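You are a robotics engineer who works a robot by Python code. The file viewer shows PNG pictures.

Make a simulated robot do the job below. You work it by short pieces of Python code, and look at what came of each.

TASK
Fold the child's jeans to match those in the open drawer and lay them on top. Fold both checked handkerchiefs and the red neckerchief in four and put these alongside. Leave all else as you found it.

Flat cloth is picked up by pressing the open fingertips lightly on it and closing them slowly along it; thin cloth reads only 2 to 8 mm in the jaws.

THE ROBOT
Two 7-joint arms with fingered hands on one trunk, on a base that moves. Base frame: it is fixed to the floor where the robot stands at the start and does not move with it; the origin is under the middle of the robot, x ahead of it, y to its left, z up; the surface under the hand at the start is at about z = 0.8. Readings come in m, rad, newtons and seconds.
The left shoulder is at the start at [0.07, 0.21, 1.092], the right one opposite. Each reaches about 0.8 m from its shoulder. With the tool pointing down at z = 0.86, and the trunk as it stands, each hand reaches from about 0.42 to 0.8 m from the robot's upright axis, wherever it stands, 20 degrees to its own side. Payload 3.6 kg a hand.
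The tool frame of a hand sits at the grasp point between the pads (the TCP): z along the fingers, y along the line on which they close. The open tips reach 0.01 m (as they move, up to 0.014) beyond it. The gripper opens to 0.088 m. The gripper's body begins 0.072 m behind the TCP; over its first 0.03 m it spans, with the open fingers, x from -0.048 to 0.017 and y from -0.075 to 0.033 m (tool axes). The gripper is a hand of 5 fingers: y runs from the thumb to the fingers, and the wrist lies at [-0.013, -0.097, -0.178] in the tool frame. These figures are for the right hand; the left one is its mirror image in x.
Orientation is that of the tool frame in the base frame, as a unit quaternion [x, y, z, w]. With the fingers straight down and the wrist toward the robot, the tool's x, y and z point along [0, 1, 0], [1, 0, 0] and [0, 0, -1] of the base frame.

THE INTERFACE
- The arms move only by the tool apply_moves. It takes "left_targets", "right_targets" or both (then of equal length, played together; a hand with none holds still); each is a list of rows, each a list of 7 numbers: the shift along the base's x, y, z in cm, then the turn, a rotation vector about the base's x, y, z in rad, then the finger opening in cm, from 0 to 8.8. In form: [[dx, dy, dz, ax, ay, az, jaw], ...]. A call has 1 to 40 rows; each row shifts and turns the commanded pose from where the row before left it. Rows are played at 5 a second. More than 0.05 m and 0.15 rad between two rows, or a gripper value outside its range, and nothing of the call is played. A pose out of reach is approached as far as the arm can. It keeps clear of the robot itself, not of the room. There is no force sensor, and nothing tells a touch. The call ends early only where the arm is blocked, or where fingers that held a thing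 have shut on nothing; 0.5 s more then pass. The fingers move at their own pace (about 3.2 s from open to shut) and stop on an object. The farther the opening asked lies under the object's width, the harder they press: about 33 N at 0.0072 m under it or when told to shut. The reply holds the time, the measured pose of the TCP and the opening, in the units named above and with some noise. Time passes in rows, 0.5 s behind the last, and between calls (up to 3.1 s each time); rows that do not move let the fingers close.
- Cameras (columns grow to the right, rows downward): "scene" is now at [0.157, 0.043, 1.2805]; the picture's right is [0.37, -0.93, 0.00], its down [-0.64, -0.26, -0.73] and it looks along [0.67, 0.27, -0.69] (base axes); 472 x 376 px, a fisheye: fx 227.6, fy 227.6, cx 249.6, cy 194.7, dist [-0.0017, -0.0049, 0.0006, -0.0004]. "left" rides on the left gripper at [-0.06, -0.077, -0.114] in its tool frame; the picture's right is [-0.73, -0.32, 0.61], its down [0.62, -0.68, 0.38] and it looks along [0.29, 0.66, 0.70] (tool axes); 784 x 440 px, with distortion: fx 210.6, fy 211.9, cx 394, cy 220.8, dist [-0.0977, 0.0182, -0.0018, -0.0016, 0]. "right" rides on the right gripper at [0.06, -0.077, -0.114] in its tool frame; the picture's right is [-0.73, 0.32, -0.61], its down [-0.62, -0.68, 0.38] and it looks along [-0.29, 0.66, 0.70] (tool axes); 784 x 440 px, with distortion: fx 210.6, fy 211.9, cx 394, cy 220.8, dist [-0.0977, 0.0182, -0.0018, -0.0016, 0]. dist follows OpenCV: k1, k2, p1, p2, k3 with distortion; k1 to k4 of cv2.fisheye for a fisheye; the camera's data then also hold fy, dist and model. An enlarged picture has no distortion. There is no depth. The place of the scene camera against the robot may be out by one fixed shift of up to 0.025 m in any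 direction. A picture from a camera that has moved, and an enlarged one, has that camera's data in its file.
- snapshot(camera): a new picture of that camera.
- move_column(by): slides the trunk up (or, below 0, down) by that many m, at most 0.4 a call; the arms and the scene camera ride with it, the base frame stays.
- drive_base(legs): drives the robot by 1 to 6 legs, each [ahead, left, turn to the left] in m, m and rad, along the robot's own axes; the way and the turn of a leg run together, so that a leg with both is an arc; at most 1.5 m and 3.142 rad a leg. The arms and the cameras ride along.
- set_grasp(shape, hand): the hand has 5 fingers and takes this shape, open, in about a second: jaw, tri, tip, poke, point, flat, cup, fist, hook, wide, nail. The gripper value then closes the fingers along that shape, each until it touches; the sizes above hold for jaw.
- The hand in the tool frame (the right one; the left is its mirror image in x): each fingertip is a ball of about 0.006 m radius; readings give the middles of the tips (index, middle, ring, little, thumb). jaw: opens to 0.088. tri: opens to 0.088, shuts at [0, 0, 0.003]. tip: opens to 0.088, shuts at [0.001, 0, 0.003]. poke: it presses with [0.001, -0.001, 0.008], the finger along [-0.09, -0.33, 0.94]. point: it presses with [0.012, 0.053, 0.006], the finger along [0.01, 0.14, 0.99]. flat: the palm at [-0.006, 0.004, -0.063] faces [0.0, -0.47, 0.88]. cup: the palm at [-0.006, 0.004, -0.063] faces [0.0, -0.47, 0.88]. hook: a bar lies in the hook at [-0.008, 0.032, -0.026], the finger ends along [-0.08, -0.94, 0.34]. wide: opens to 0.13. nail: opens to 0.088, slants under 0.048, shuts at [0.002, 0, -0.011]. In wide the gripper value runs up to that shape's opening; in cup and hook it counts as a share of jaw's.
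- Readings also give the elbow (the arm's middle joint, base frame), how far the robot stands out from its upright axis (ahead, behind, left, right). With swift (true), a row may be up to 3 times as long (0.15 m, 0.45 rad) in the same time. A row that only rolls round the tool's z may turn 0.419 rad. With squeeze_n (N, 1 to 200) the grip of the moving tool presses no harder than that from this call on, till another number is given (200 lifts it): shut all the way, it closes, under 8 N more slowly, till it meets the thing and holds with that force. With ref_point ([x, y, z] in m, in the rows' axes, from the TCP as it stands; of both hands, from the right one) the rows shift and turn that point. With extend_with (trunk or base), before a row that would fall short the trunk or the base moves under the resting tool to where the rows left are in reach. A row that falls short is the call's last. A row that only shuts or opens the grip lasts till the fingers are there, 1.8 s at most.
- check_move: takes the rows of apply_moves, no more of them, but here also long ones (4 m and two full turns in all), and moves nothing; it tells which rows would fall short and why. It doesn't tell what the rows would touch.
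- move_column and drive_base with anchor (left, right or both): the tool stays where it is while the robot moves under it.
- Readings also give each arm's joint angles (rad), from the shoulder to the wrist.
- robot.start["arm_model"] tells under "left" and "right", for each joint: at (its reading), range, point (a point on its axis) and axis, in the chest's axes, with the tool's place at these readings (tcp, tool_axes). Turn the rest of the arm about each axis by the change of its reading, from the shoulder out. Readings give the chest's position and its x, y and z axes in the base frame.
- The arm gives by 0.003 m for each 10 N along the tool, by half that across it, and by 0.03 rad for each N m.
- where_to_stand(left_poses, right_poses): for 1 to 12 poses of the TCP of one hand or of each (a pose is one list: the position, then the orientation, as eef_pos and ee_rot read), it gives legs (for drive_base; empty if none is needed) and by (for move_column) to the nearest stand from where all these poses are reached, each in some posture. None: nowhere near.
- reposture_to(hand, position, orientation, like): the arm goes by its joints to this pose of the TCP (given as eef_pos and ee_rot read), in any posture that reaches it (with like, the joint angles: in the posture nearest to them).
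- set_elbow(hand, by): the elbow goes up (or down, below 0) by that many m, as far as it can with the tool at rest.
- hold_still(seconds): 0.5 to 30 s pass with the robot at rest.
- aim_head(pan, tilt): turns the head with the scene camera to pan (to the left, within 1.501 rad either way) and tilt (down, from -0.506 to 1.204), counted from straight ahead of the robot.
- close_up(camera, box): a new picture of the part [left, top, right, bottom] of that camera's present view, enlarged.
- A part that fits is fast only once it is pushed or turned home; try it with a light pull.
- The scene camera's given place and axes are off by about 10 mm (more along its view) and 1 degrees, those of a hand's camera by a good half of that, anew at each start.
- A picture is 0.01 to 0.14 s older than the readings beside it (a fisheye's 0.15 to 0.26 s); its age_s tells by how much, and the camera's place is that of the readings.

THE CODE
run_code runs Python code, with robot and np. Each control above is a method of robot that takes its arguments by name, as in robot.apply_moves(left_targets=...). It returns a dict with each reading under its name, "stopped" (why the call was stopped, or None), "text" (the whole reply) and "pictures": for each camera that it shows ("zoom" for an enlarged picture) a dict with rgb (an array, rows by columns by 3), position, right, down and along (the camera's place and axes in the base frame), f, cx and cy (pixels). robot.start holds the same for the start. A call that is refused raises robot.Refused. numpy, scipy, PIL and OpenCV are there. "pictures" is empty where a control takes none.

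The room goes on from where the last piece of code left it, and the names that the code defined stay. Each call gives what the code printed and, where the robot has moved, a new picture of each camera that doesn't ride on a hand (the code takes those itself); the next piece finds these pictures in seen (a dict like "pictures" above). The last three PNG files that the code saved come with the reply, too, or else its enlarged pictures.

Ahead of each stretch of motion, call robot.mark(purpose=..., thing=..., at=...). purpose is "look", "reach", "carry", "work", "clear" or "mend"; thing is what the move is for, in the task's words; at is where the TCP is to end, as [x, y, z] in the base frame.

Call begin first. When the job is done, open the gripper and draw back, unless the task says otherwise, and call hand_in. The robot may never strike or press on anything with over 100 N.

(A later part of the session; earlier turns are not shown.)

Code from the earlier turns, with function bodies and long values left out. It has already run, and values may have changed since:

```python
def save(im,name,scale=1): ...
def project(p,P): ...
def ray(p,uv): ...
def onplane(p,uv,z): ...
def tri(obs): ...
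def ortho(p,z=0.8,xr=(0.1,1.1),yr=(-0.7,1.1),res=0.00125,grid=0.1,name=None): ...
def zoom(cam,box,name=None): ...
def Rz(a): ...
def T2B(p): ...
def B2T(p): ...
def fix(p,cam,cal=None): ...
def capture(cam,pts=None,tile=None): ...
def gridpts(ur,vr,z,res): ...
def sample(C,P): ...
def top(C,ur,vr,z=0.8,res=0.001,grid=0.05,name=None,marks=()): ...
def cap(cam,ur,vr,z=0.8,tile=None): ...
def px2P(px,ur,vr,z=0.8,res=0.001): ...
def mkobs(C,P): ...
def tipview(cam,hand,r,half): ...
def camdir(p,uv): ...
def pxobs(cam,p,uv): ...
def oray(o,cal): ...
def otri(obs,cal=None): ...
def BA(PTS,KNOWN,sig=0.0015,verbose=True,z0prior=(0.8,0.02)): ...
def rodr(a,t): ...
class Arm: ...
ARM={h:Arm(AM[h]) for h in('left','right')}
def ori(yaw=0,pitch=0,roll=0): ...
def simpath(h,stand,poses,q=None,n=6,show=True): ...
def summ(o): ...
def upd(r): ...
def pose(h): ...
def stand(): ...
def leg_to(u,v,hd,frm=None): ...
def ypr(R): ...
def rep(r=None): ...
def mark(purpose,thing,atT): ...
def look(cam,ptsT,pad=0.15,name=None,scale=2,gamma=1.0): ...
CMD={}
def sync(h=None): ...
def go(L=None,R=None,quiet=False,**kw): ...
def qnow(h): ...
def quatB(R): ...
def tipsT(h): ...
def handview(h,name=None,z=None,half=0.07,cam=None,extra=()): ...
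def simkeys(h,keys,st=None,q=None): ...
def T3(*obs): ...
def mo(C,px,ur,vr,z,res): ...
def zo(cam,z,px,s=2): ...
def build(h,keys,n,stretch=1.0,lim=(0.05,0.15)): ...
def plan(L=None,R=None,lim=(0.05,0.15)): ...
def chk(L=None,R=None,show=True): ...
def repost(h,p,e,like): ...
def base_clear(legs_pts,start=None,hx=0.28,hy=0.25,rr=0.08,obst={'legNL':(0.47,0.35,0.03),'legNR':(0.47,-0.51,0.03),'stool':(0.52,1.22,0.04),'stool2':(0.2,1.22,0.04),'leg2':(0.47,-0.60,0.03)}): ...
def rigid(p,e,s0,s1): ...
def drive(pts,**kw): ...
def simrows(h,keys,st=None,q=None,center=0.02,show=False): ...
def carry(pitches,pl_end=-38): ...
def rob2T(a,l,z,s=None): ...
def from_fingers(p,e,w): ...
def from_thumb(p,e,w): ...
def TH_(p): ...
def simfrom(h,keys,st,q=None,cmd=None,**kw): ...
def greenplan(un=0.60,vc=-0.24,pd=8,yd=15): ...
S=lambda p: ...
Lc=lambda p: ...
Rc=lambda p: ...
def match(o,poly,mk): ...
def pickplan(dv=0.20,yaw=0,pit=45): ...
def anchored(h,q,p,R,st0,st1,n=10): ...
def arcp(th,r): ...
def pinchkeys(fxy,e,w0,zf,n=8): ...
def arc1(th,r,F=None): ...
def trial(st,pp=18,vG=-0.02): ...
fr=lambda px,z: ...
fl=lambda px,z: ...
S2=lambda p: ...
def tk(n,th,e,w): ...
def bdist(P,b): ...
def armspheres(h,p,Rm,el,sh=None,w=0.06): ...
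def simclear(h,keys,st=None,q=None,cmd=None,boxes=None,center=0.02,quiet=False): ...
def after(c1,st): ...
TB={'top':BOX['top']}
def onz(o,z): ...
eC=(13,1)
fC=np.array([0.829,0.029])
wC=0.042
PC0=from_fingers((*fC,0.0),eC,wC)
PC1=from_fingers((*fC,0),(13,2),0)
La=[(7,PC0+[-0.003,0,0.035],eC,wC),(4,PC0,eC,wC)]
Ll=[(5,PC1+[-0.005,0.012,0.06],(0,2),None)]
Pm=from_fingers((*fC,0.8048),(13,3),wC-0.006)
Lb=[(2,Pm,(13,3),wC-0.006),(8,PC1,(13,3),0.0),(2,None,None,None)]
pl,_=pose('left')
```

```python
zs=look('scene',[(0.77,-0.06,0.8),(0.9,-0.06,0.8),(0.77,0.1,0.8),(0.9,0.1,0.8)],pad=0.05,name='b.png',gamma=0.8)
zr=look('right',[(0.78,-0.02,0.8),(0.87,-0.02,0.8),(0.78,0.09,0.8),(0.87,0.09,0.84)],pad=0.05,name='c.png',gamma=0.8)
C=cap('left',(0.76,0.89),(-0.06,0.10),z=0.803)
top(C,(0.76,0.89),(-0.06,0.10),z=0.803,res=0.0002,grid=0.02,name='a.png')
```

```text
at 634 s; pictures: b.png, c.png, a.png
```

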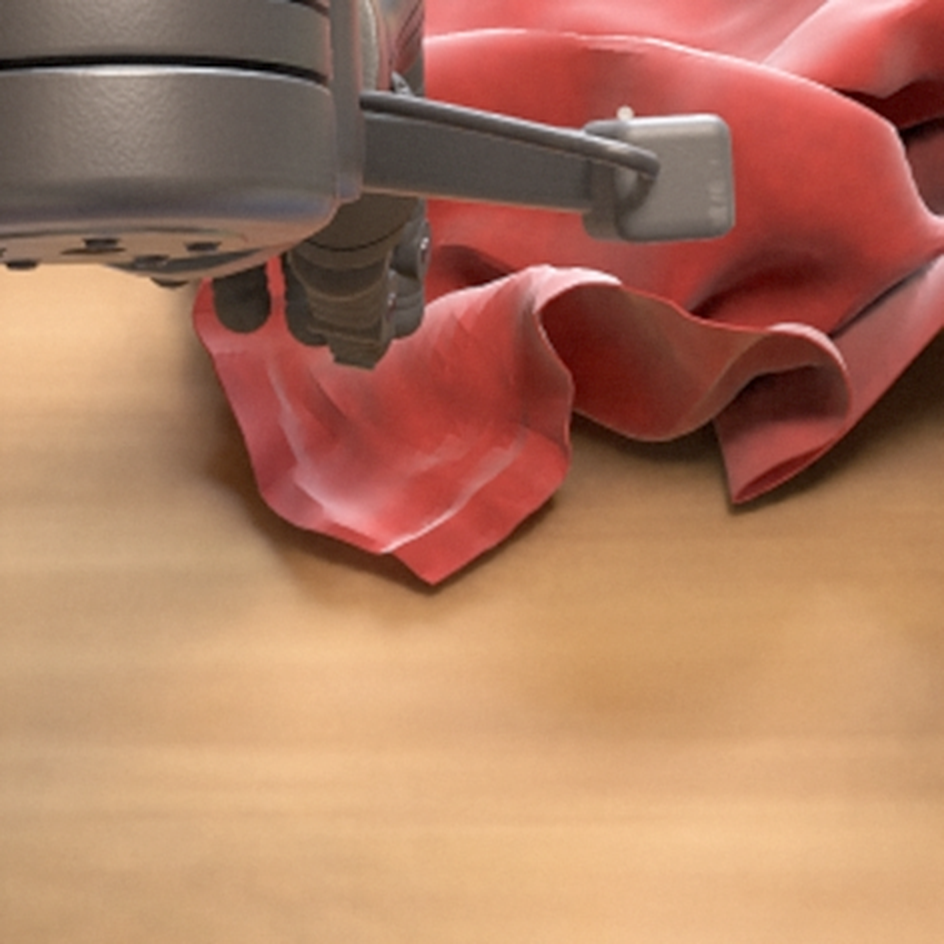

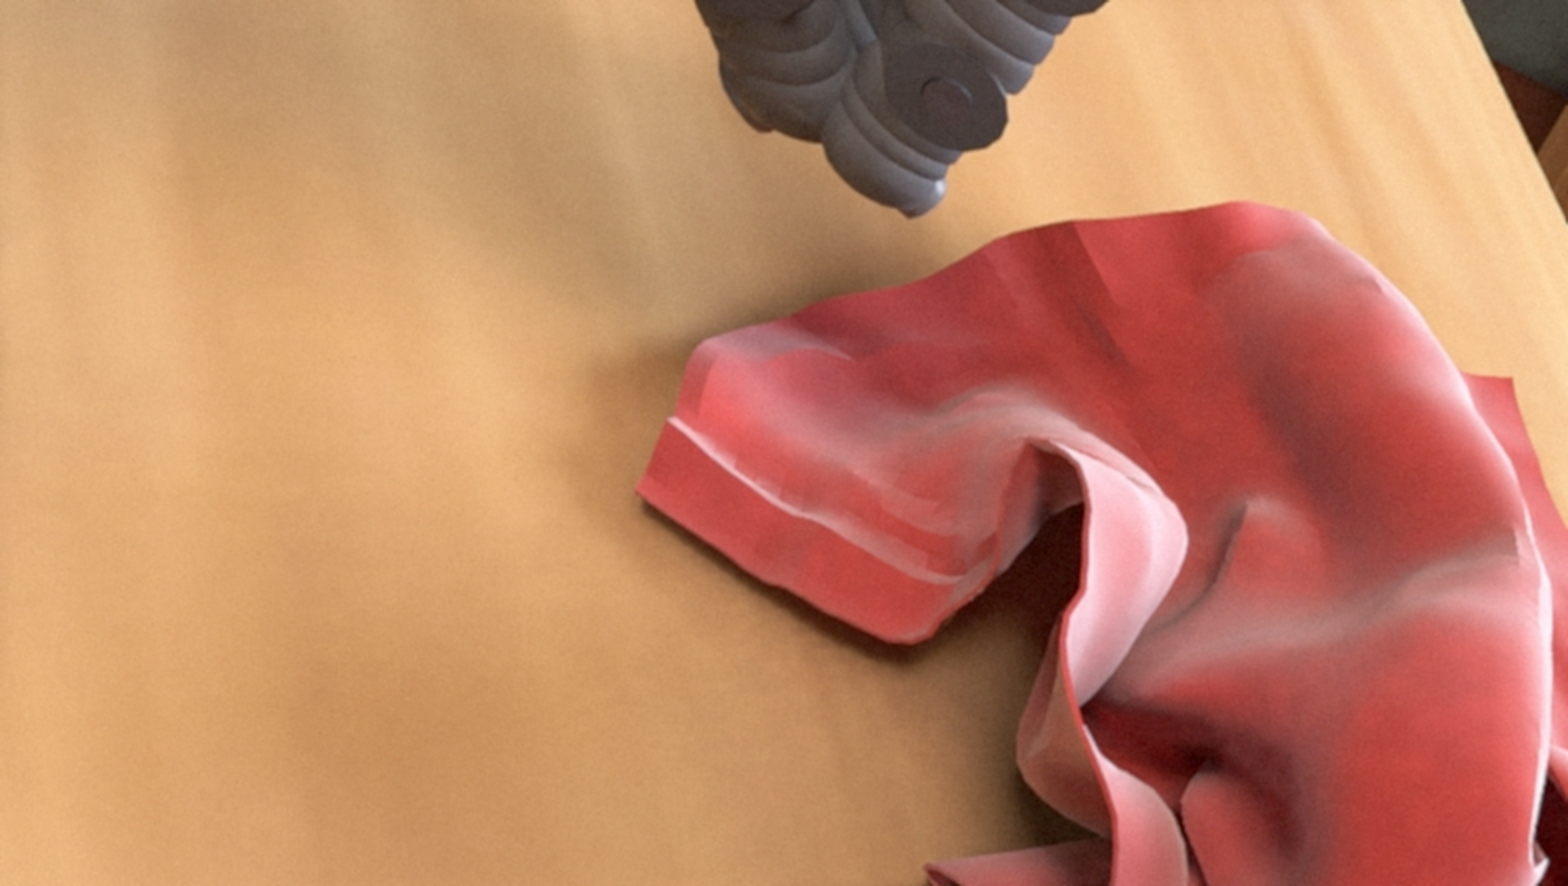

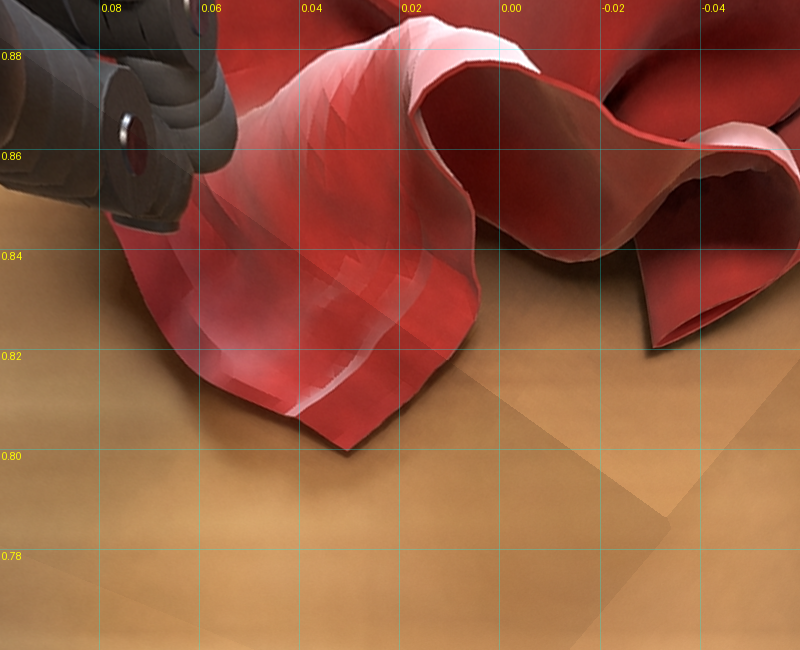

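```python
eC=(3,-1); fC=np.array([0.845,0.034]); wC=0.054
PC0=from_fingers((*fC,0.0),eC,wC); PC0[2]=0.8068
PC1=from_fingers((*fC,0),(3,0),0); PC1[2]=0.8066
La=[(9,PC0+[-0.002,0,0.04],eC,wC),(4,PC0,eC,wC)]
Lb=[(12,PC1,(3,0),0.0),(2,None,None,None)]
Ll=[(5,PC1+[-0.005,0.012,0.06],(-8,2),None)]
assert chk(La+Lb+Ll,None)
mark('mend','red neckerchief',PC0)
go(La,None)
print(tipsT('left').round(4))
_=handview('left','a.png',z=0.8,half=0.05)
zr=look('right',[(0.77,-0.02,0.8),(0.87,-0.02,0.8),(0.77,0.09,0.8),(0.87,0.09,0.84)],pad=0.05,name='c.png',gamma=0.8)
```

```text
check (32 rows): every row is in reach
left dev mm [-1.   0.5  3.3] deg [-0.  -0.3  0.1]
left [0.8111 0.0327 0.8101] [ 3.1 -0.7 -0. ] w 0.0546 q [ 1.44  0.41 -1.99  1.5   0.74 -0.97  1.58] elbow [0.58 0.26 1.13]
right [ 0.8649 -0.1126  0.8685] [38.   2.4 -0. ] w 0.0078 q [ 1.12  0.45 -1.25  1.26  1.08 -0.87  0.12] elbow [ 0.56 -0.37  1.06]
stand [ 0.223 -0.049  0.     1.178] t 636.9
[[0.844  0.0298 0.8055]
 [0.8432 0.0436 0.8066]
 [0.8425 0.0576 0.8102]
 [0.8444 0.0712 0.8196]
 [0.7774 0.0308 0.808 ]]
at 637 s; pictures: scene, a.png, c.png
```

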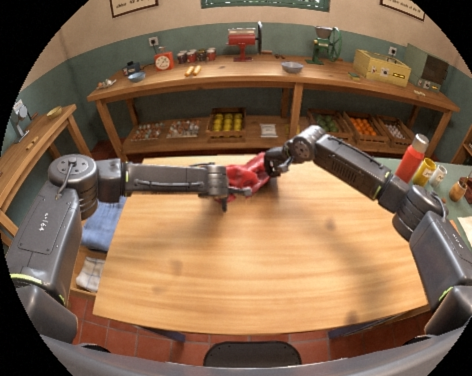

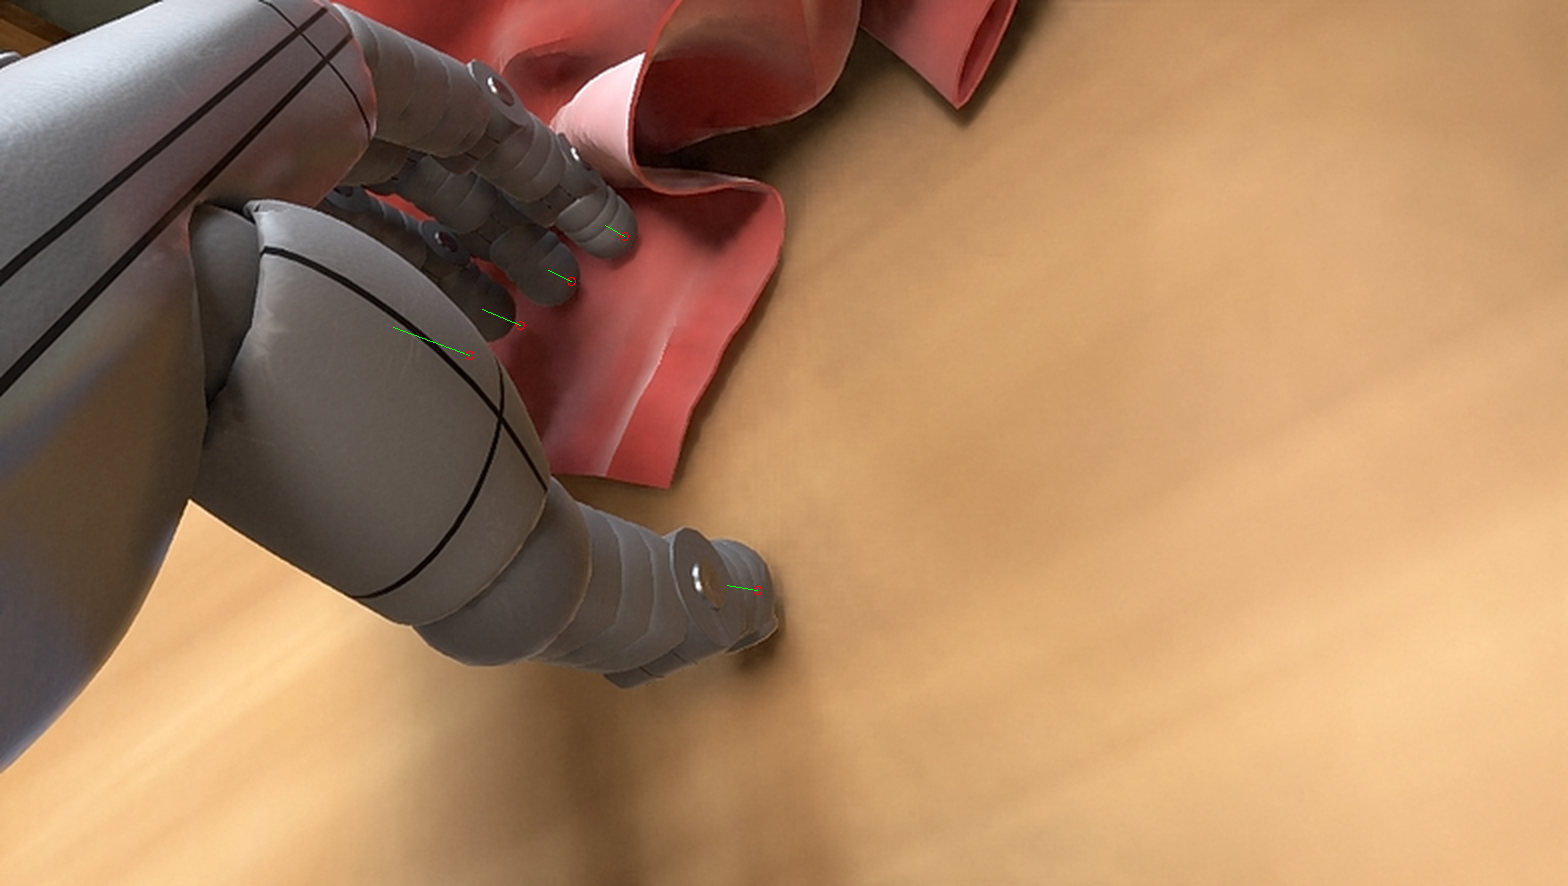

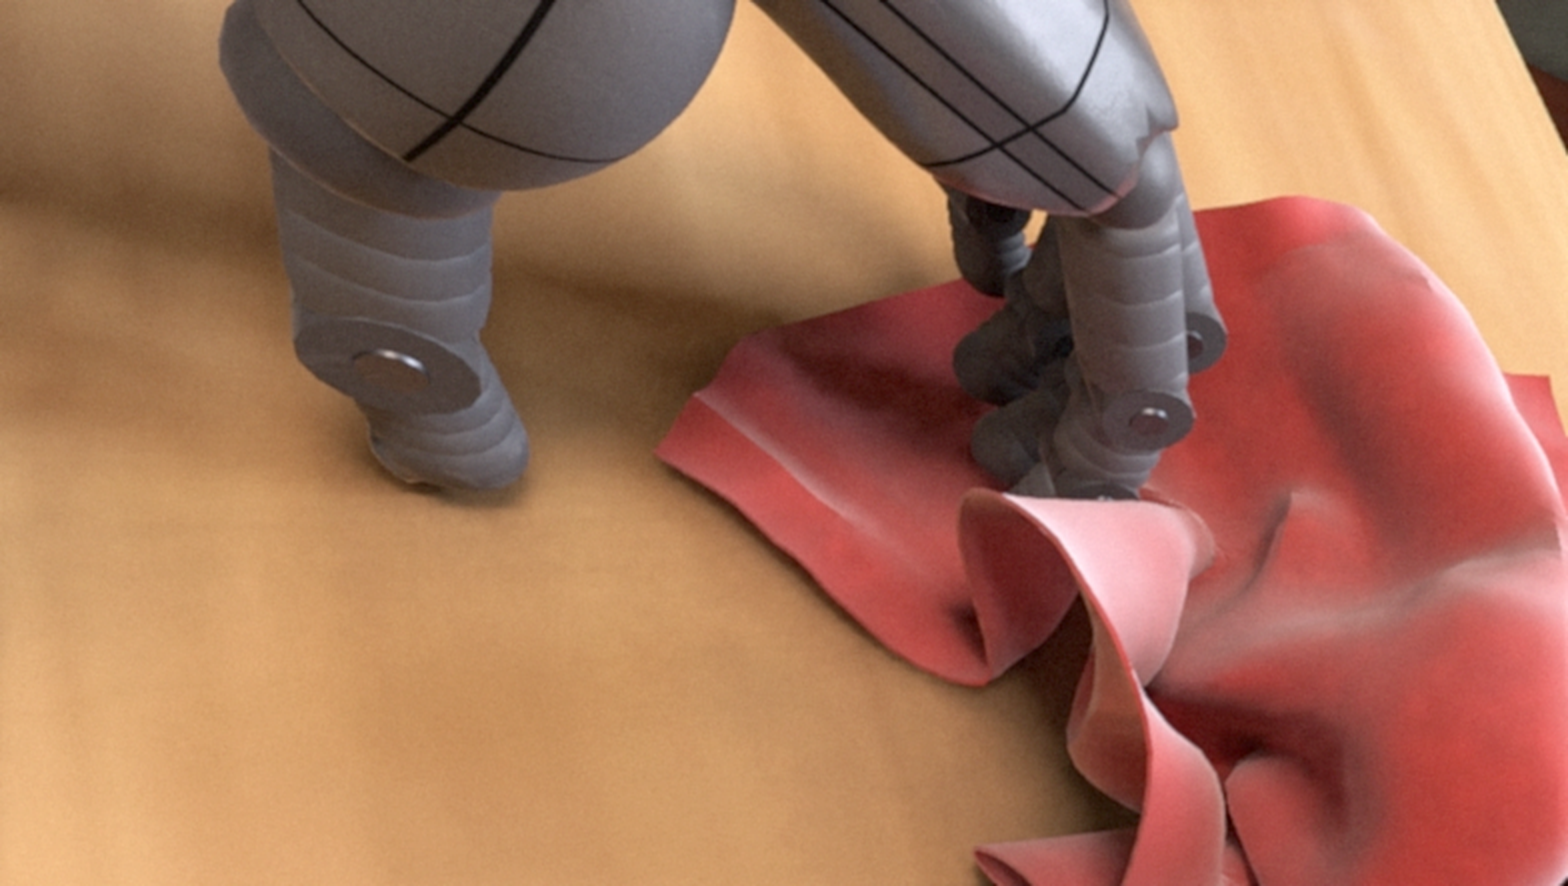

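```python
cC=onz(Rc((655,453)),0.803); print(cC)
yw=np.degrees(np.arctan2(fC[1]-cC[1]-0.002,fC[0]-cC[0])); print(yw)
def pc(e,w,z):
    P=from_fingers((*fC,0),e,w); P[2]=z; return P
Lb1=[(2,pc((yw,-0.5),0.048,0.8068),(yw,-0.5),0.048),(6,pc((yw,0),0.02,0.8067),(yw,0),0.02)]
go(Lb1,None,squeeze_n=8)
print(tipsT('left').round(4))
_=handview('left','a.png',z=0.8,half=0.05)
zr=look('right',[(0.79,-0.0,0.8),(0.86,-0.0,0.8),(0.79,0.08,0.8),(0.86,0.08,0.84)],pad=0.05,name='c.png',gamma=0.8)
```

```text
[0.796 0.036 0.803]
-4.666858371438996
left dev mm [-0.7  0.4  2.2] deg [-0.1  0.1  0.3]
left [0.8284 0.0357 0.8089] [-4.4 -0.1 -0.1] w 0.0213 q [ 1.44  0.42 -2.    1.44  0.76 -0.83  1.42] elbow [0.58 0.26 1.13]
right [ 0.8655 -0.1124  0.868 ] [38.   2.3 -0. ] w 0.0078 q [ 1.12  0.45 -1.25  1.26  1.08 -0.87  0.12] elbow [ 0.56 -0.37  1.06]
stand [ 0.223 -0.049 -0.115  1.178] t 639.0
[[0.8412 0.0291 0.8069]
 [0.8447 0.0435 0.8062]
 [0.8425 0.058  0.8091]
 [0.846  0.0694 0.8193]
 [0.8194 0.0359 0.8091]]
at 639 s; pictures: scene, a.png, c.png
```

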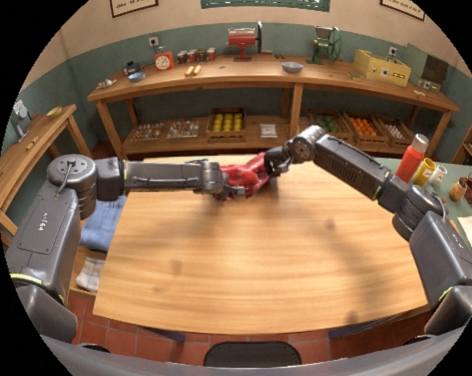

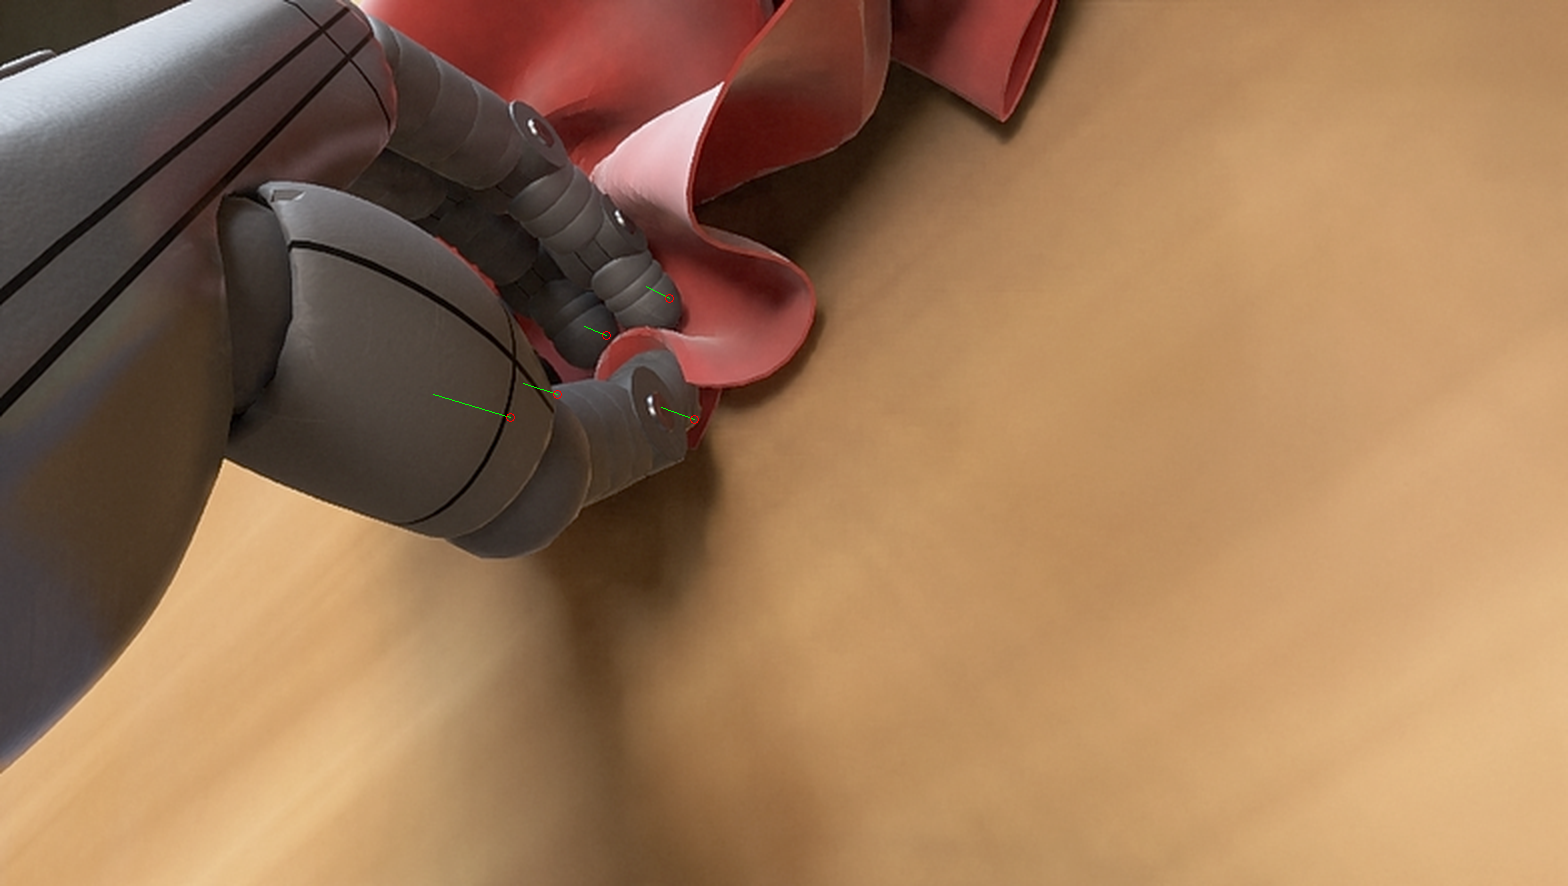

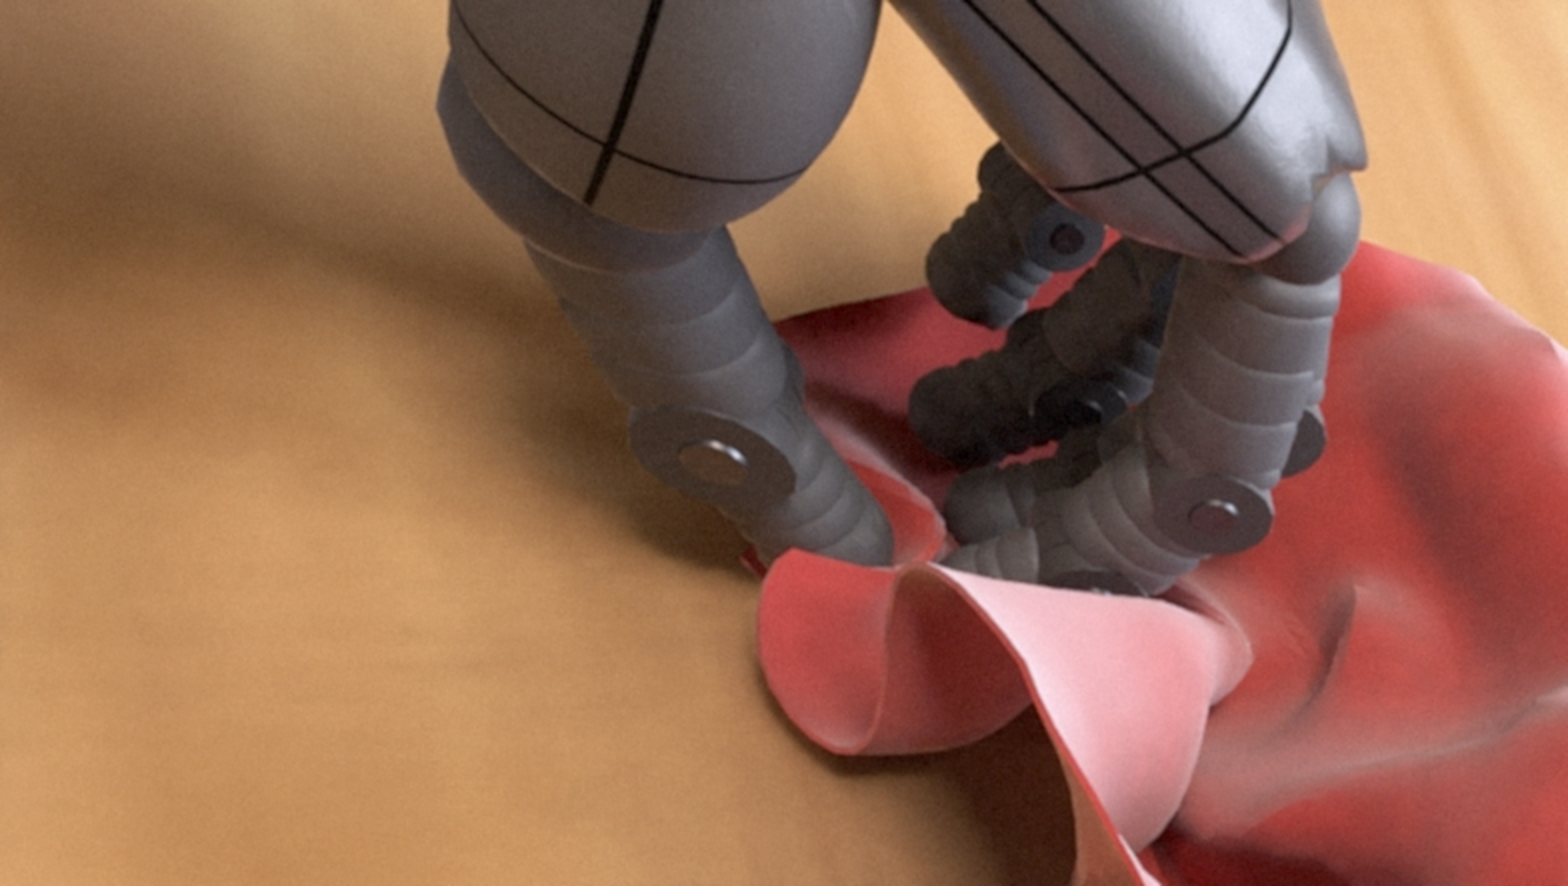

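```python
Lb2=[(5,pc((yw,0),0.0,0.8066),(yw,0),0.0),(2,None,None,None)]
go(Lb2,None,squeeze_n=10)
Ll=[(4,(0.833,0.045,0.86),(-14,2),None),(8,(0.80,0.065,0.99),(-42,4),None)]
Rl=[(4,(0.85,-0.125,0.885),(37,2),None),(8,(0.80,-0.165,0.99),(32,4),None)]
assert chk(Ll,Rl)
mark('work','red neckerchief',Rl[-1][1])
go(Ll,Rl)
zs=look('scene',[(0.76,-0.22,1.02),(0.76,0.12,1.02),(0.76,-0.22,0.8),(1.0,0.12,0.8),(0.76,0.12,0.8)],pad=0.05,name='a.png',gamma=0.8)
pl,_=pose('left'); pr,_=pose('right')
zl=look('left',[pl+[-0.02,0.04,0.02],pr,pl+[0,0.06,-0.15],pl+[0.1,-0.1,-0.18]],pad=0.05,name='b.png',gamma=0.8)
zr=look('right',[pr+[-0.02,-0.04,0.02],pl,pr+[0,-0.06,-0.15],pr+[0.1,0.1,-0.18]],pad=0.05,name='c.png',gamma=0.8)
```

```text
left dev mm [-0.7 -0.3  2.4] deg [-0.1  0.1  0.3]
left [0.8383 0.0342 0.809 ] [-4.4 -0.1 -0.1] w 0.0073 q [ 1.43  0.4  -1.99  1.38  0.79 -0.81  1.38] elbow [0.58 0.26 1.13]
right [ 0.8651 -0.1126  0.8682] [38.   2.3 -0. ] w 0.0078 q [ 1.12  0.45 -1.25  1.26  1.08 -0.87  0.12] elbow [ 0.56 -0.37  1.06]
stand [ 0.223 -0.049 -0.115  1.178] t 641.2
check (12 rows): every row is in reach
left dev mm [-0.8  0.4  1.4] deg [-0.1  0.1 -0.1]
right dev mm [-0.  -0.   0.8] deg [-0. -0.  0.]
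left [0.7992 0.0654 0.9914] [-42.1   4.   -0.2] w 0.0044 q [ 1.87  0.75 -2.03  1.73  1.55 -0.6   0.3 ] elbow [0.53 0.35 1.24]
right [ 0.8    -0.165   0.9908] [32.  4. -0.] w 0.0078 q [ 1.21  0.76 -1.14  1.8   1.07 -1.13  0.43] elbow [ 0.52 -0.45  1.11]
stand [ 0.223 -0.049 -0.115  1.178] t 644.1
at 645 s; pictures: scene, a.png, b.png, c.png
```

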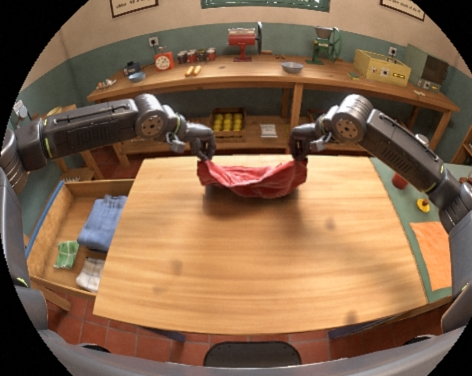

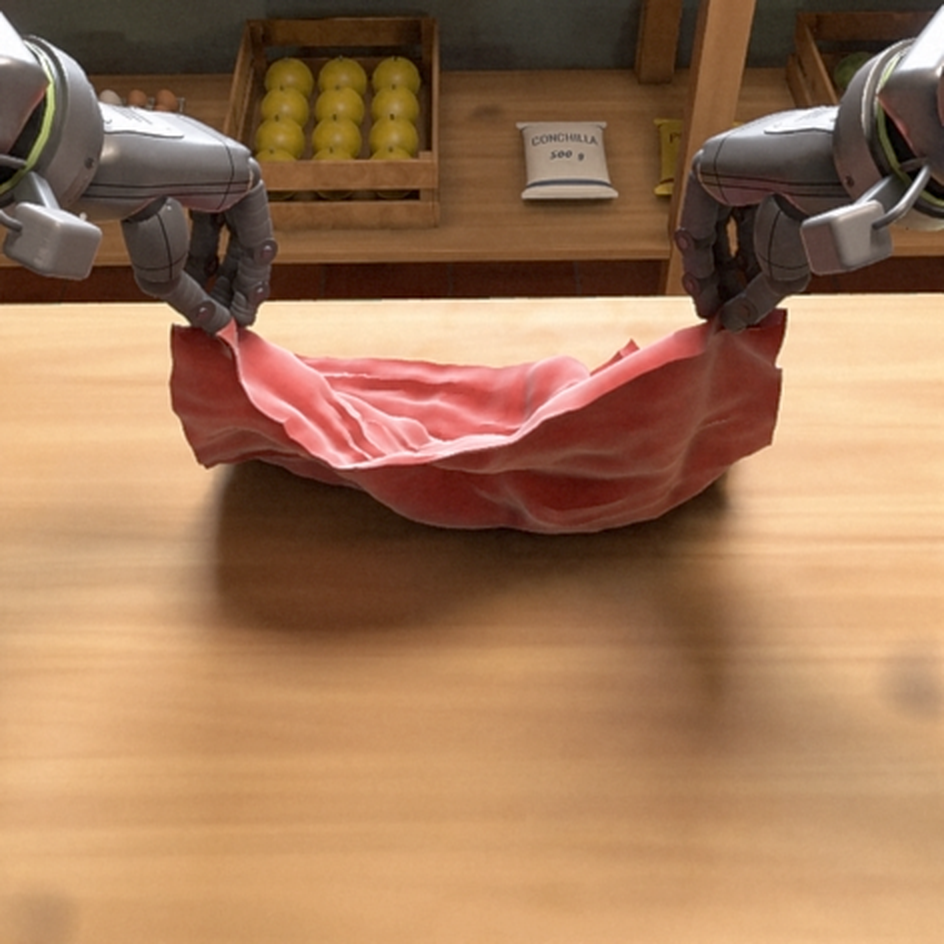

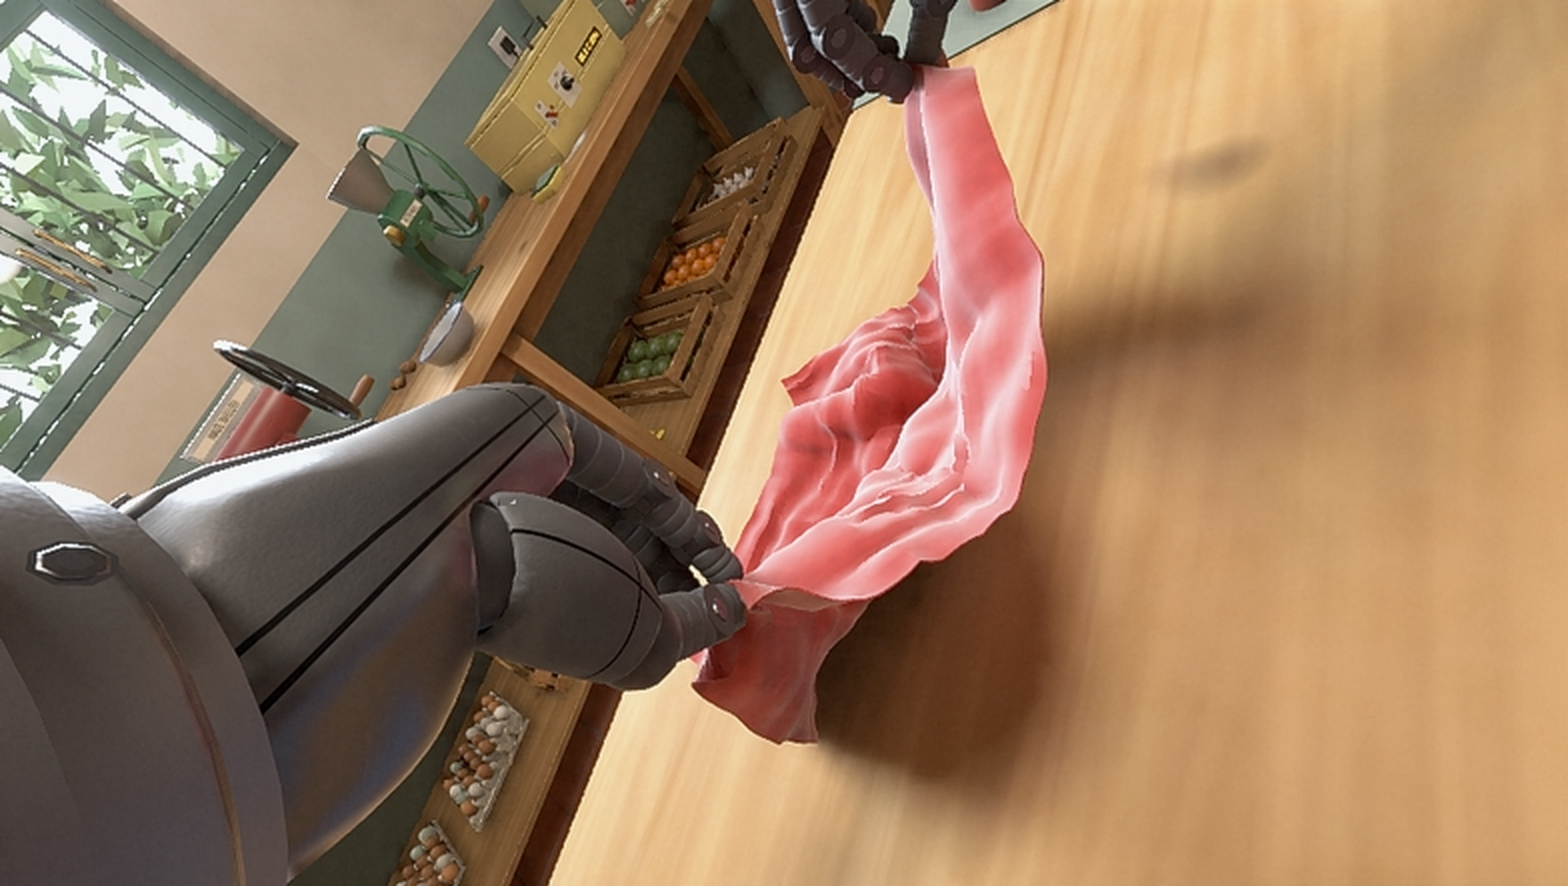

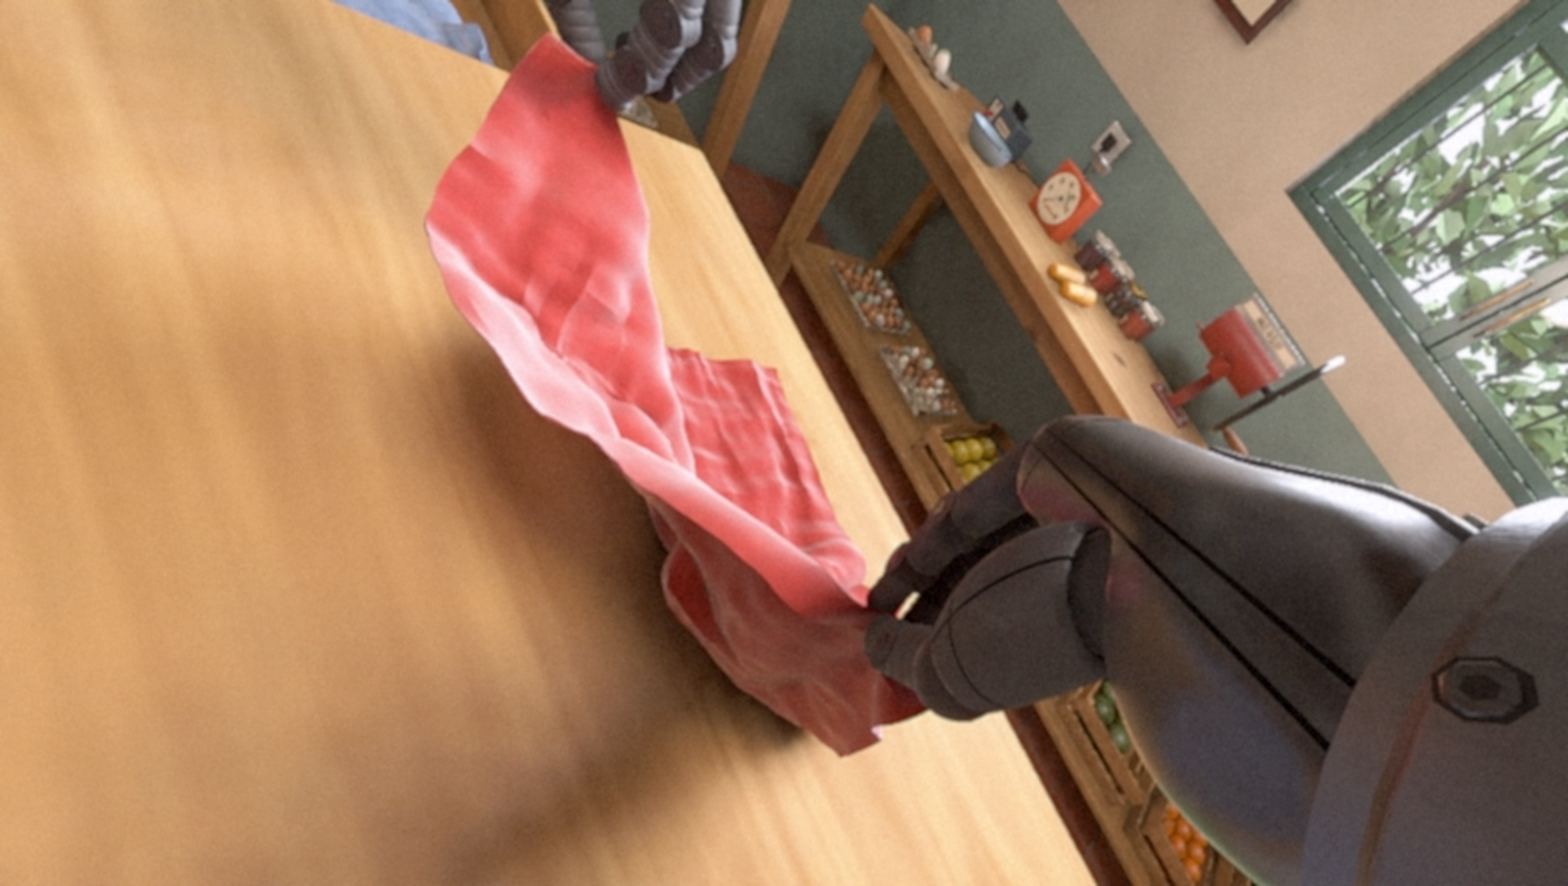

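```python
polyL=[(745,605),(790,590),(840,600),(880,595),(920,562),(950,560),(1015,505),(1032,440),(1045,360),(1040,300),(1042,260),(1020,220),(1000,150),(975,70),(945,66)]
Ps=[]
for px in [(232,345),(243,395),(283,425),(300,448),(340,467),(400,460),(450,455),(515,438),(560,412),(620,385),(690,350),(715,335)]:
    X,e=match(S(px),polyL,Lc); Ps.append(X); print(px,X,e)
polyR=[(555,35),(520,65),(465,145),(428,215),(440,275),(490,345),(540,410),(590,435),(630,475),(720,545),(800,612),(865,612)]
Ps=[]
for px in [(232,345),(243,395),(283,425),(300,448),(340,467),(400,460),(450,455),(515,438),(560,412),(620,385),(690,350),(715,335)]:
    X,e=match(S(px),polyR,Rc); Ps.append(X); print(px,X,e)
Ps=np.array([pl]+Ps+[pr]); print(np.linalg.norm(np.diff(Ps,axis=0),axis=1).round(3), np.linalg.norm(np.diff(Ps,axis=0),axis=1).sum())
```

```text
(232, 345) [0.711 0.041 1.052] [0. 0.]
(243, 395) [0.752 0.051 0.987] [0. 0.]
(283, 425) [0.786 0.043 0.935] [0. 0.]
(300, 448) [0.756 0.03  0.95 ] [0. 0.]
(340, 467) [0.84  0.025 0.848] [0.1 0.1]
(400, 460) [ 0.739 -0.016  0.96 ] [0.2 0.2]
(450, 455) [ 0.74  -0.038  0.961] [0. 0.]
(515, 438) [ 0.745 -0.066  0.966] [0.1 0.1]
(560, 412) [ 0.754 -0.086  0.974] [0.3 0.3]
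(620, 385) [ 0.763 -0.113  0.981] [0.2 0.2]
(690, 350) [ 0.777 -0.144  0.987] [0.2 0.2]
(715, 335) [ 0.788 -0.157  0.986] [0.8 0.8]
(232, 345) [0.781 0.058 0.991] [0.2 0.2]
(243, 395) [0.769 0.055 0.972] [0.2 0.2]
(283, 425) [0.756 0.036 0.965] [0.5 0.5]
(300, 448) [0.75  0.029 0.956] [0.4 0.4]
(340, 467) [0.741 0.011 0.953] [0.2 0.2]
(400, 460) [ 0.736 -0.016  0.962] [0.2 0.2]
(450, 455) [ 0.738 -0.038  0.963] [0. 0.]
(515, 438) [ 0.741 -0.066  0.971] [0.2 0.2]
(560, 412) [ 0.745 -0.085  0.982] [0. 0.]
(620, 385) [ 0.751 -0.111  0.992] [0. 0.]
(690, 350) [ 0.755 -0.139  1.007] [0. 0.]
(715, 335) [ 0.751 -0.147  1.019] [0.1 0.1]
[0.02  0.023 0.024 0.013 0.02  0.029 0.022 0.029 0.022 0.028 0.032 0.015
 0.059] 0.3370723987816959
at 645 s; pictures: none, as the robot has not moved
```

```python
def simq(h,keys,st,q,cmd,center=0.02):
    old=CMD[h]; CMD[h]=cmd
    try: a,P=plan(**{'L' if h=='left' else 'R':keys})
    finally: CMD[h]=old
    A_=ARM[h]; Rb=Rz(np.radians(st[2])); c=np.array([st[0],st[1],st[3]]); Q=[];E=[]; q=q.copy()
    for p,Rm,w in P[h]:
        q,err,mg,PP=A_.ik(Rb.T@(p-c),Rb.T@Rm,q,center=center); Q.append(q); E.append(err)
    Q=np.array(Q); mg=np.minimum(Q-A_.rng[:,0],A_.rng[:,1]-Q)
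    return Q,max(E),mg.min(),mg.min(0).argmin()+1,P[h][-1]
def foldkeys(u,v0,yaw):
    return [(4,(u,v0+0.02,1.09),(yaw,0),None),(6,(u,v0+0.20,0.965),(yaw,-5),None),(3,(u,v0+0.15,0.94),(yaw,5),None),(5,(u,v0+0.075,0.825),(yaw,22),None)]
res=[]
s0=stand()
for hd in (55,65,75):
  for ub in (0.16,0.21):
    for dv in (0.30,0.36,0.42):
      for zc in (1.18,1.26):
        v0=0.0; st=(ub,v0-dv,hd,zc); out=[]
        for h,u,yw_ in (('left',0.42,25),('right',0.69,112)):
            Rb=Rz(np.radians(hd)); rel=Rb.T@(np.array([u,v0,1.14])-np.array([ub,v0-dv,zc]))
            stn=(s0[0],s0[1],s0[2],zc); cmd=[CMD[h][0]+[0,0,zc-s0[3]],CMD[h][1],0.0]
            tgt=np.array([s0[0],s0[1],zc])+Rz(np.radians(s0[2]))@rel
            Q1,e1,m1,j1,c1=simq(h,[(10,tgt,(yw_-hd,0),None)],stn,qnow(h),cmd)
            Q2,e2,m2,j2,c2=simq(h,foldkeys(u,v0,yw_),st,Q1[-1],[np.array([u,v0,1.14]),ori(yw_,0),0.0])
            Q=np.vstack([Q1,Q2]); out.append((round(max(e1,e2),3),round(min(m1,m2),2),j1 if m1<m2 else j2,round(Q[:,5].max(),2),rel[:2].round(2)))
        res.append((st,out))
for st,o in res:
    if max(o[0][0],o[1][0])<0.01: print(st,o)
```

```text
(0.21, -0.3, 55, 1.18) [(np.float64(0.0), np.float64(0.18), np.int64(4), np.float64(-0.62), array([0.37, 0.  ])), (np.float64(0.0), np.float64(0.04), np.int64(6), np.float64(-0.57), array([ 0.52, -0.22]))]
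(0.21, -0.3, 55, 1.26) [(np.float64(0.0), np.float64(0.12), np.int64(4), np.float64(-0.61), array([0.37, 0.  ])), (np.float64(0.0), np.float64(0.18), np.int64(6), np.float64(-0.65), array([ 0.52, -0.22]))]
(0.16, -0.3, 65, 1.18) [(np.float64(0.0), np.float64(0.39), np.int64(6), np.float64(-0.62), array([ 0.38, -0.11])), (np.float64(0.0), np.float64(0.01), np.int64(6), np.float64(-0.61), array([ 0.5 , -0.35]))]
(0.16, -0.3, 65, 1.26) [(np.float64(0.0), np.float64(0.39), np.int64(6), np.float64(-0.61), array([ 0.38, -0.11])), (np.float64(0.0), np.float64(0.17), np.int64(6), np.float64(-0.7), array([ 0.5 , -0.35]))]
(0.21, -0.3, 65, 1.18) [(np.float64(0.0), np.float64(0.31), np.int64(4), np.float64(-0.62), array([ 0.36, -0.06])), (np.float64(0.0), np.float64(0.02), np.int64(6), np.float64(-0.46), array([ 0.47, -0.31]))]
(0.21, -0.3, 65, 1.26) [(np.float64(0.0), np.float64(0.25), np.int64(4), np.float64(-0.61), array([ 0.36, -0.06])), (np.float64(0.0), np.float64(0.22), np.int64(6), np.float64(-0.54), array([ 0.47, -0.31]))]
(0.21, -0.36, 65, 1.18) [(np.float64(0.0), np.float64(0.42), np.int64(6), np.float64(-0.61), array([ 0.42, -0.04])), (np.float64(0.0), np.float64(0.03), np.int64(6), np.float64(-0.53), array([ 0.53, -0.28]))]
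(0.16, -0.3, 75, 1.18) [(np.float64(0.0), np.float64(0.43), np.int64(6), np.float64(-0.62), array([ 0.36, -0.17])), (np.float64(0.0), np.float64(0.0), np.int64(6), np.float64(-0.64), array([ 0.43, -0.43]))]
(0.16, -0.3, 75, 1.26) [(np.float64(0.0), np.float64(0.42), np.int64(2), np.float64(-0.57), array([ 0.36, -0.17])), (np.float64(0.0), np.float64(0.27), np.int64(6), np.float64(-0.59), array([ 0.43, -0.43]))]
(0.16, -0.36, 75, 1.18) [(np.float64(0.0), np.float64(0.4), np.int64(2), np.float64(-0.52), array([ 0.42, -0.16])), (np.float64(0.0), np.float64(0.0), np.int64(6), np.float64(-0.58), array([ 0.48, -0.42]))]
(0.16, -0.36, 75, 1.26) [(np.float64(0.0), np.float64(0.36), np.int64(2), np.float64(-0.44), array([ 0.42, -0.16])), (np.float64(0.002), np.float64(0.16), np.int64(4), np.float64(-0.7), array([ 0.48, -0.42]))]
(0.21, -0.3, 75, 1.18) [(np.float64(0.0), np.float64(0.42), np.int64(4), np.float64(-0.62), array([ 0.34, -0.13])), (np.float64(0.0), np.float64(0.04), np.int64(6), np.float64(-0.35), array([ 0.41, -0.39]))]
(0.21, -0.3, 75, 1.26) [(np.float64(0.0), np.float64(0.37), np.int64(4), np.float64(-0.57), array([ 0.34, -0.13])), (np.float64(0.0), np.float64(0.29), np.int64(6), np.float64(-0.41), array([ 0.41, -0.39]))]
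(0.21, -0.36, 75, 1.18) [(np.float64(0.0), np.float64(0.47), np.int64(6), np.float64(-0.54), array([ 0.4 , -0.11])), (np.float64(0.0), np.float64(0.02), np.int64(6), np.float64(-0.43), array([ 0.47, -0.37]))]
(0.21, -0.36, 75, 1.26) [(np.float64(0.0), np.float64(0.5), np.int64(4), np.float64(-0.44), array([ 0.4 , -0.11])), (np.float64(0.0), np.float64(0.25), np.int64(6), np.float64(-0.52), array([ 0.47, -0.37]))]
at 645 s; pictures: none, as the robot has not moved
```

```python
v0=0.07; stF=(0.17,v0-0.32,70,1.25); uL=0.42; sep=0.268
print(base_clear([stF[:3]]))
mark('work','red neckerchief',(0.69,-0.44,1.16))
r=upd(robot.move_column(by=stF[3]-stand()[3])); sync(); CMD['left'][2]=0.0; CMD['right'][2]=0.0
s0=stand(); Rb=Rz(np.radians(stF[2]))
def pre(pT): return np.array([s0[0],s0[1],s0[3]])+Rz(np.radians(s0[2]))@(Rb.T@(np.array(pT)-np.array([stF[0],stF[1],s0[3]])))
Lh=[(12,pre((uL,v0,1.16)),(30-70,2),None)]; Rh=[(12,pre((uL+sep,v0,1.16)),(116-70,2),None)]
print(Lh,Rh)
qL,cL=simclear('left',Lh,boxes=TB); qR,cR=simclear('right',Rh,boxes=TB)
simclear('left',foldkeys(uL,v0,30),st=stF,q=qL,cmd=after(cL,stF),boxes=TB); simclear('right',foldkeys(uL+sep,v0,116),st=stF,q=qR,cmd=after(cR,stF),boxes=TB)
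a,P=plan(Lh,Rh); print([round(np.linalg.norm(l[0]-r_[0]),3) for l,r_ in zip(P['left'],P['right'])])
assert chk(Lh,Rh)
go(Lh,Rh)
pl,_=pose('left'); pr,_=pose('right')
zs=look('scene',[pl+[0,0.05,0.03],pr+[0,-0.05,0.03],pl+[0,0.05,-0.35],pr+[0,-0.05,-0.35]],pad=0.05,name='a.png',gamma=0.8)
zl=look('left',[pl+[-0.02,0.04,0.02],pr,pl+[0,0.04,-0.33],pr+[0,0,-0.33]],pad=0.05,name='b.png',gamma=0.8)
zr=look('right',[pr+[-0.02,-0.04,0.02],pl,pr+[0,-0.04,-0.33],pl+[0,0,-0.33]],pad=0.05,name='c.png',gamma=0.8)
```

```text
([[-0.16893644684795395, -0.1425937430306019, 1.2237304763960306]], {'legNL': 0.124, 'legNR': 0.091, 'stool': 0.98, 'stool2': 0.975, 'leg2': 0.123})
[(12, array([ 0.60928588, -0.17568517,  1.16      ]), (-40, 2), None)] [(12, array([ 0.70044342, -0.42770561,  1.16      ]), (46, 2), None)]
left [ 0.22 -0.05 -0.11  1.25] err 0.000 margin 0.39 j6 q6 -1.02..-0.61 q [ 2.1   0.18 -1.75  2.02  1.34 -1.02  1.32] el [0.56 0.18 1.4 ] {}
right [ 0.22 -0.05 -0.11  1.25] err 0.000 margin 0.13 j6 q6 -1.28..-1.10 q [ 1.33  1.42 -1.03  1.71  1.91 -1.28 -0.52] el [ 0.36 -0.56  1.25] {}
left [ 0.17 -0.25 70.    1.25] err 0.000 margin 0.41 j6 q6 -1.01..-0.62 q [ 1.    0.3  -1.89  1.63 -0.24 -0.77  1.6 ] el [0.02 0.14 1.08] {'top': (0.045, 'thumb', 17)}
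right [ 0.17 -0.25 70.    1.25] err 0.000 margin 0.16 j6 q6 -1.25..-0.71 q [ 0.51  0.9  -0.78  1.03  2.32 -0.75 -1.6 ] el [ 0.65 -0.22  1.08] {'top': (0.039, 'thumb', 17)}
[np.float64(0.232), np.float64(0.234), np.float64(0.236), np.float64(0.239), np.float64(0.242), np.float64(0.246), np.float64(0.25), np.float64(0.255), np.float64(0.259), np.float64(0.263), np.float64(0.266), np.float64(0.268)]
check (12 rows): every row is in reach
left dev mm [-0.3 -1.3  1. ] deg [-0.  -0.1  0.2]
right dev mm [ 0.6 -0.8  0.7] deg [ 0.2 -0.  -0.1]
left [ 0.609 -0.177  1.161] [-39.8   2.1   0.1] w 0.0044 q [ 2.14  0.16 -1.76  2.02  1.35 -1.    1.35] elbow [0.55 0.18 1.41]
right [ 0.7011 -0.4285  1.1607] [45.9  2.2  0.1] w 0.0078 q [ 1.18  1.43 -0.86  1.73  1.9  -1.3  -0.51] elbow [ 0.36 -0.56  1.24]
stand [ 0.223 -0.049 -0.115  1.25 ] t 649.2
at 650 s; pictures: scene, a.png, b.png, c.png
```

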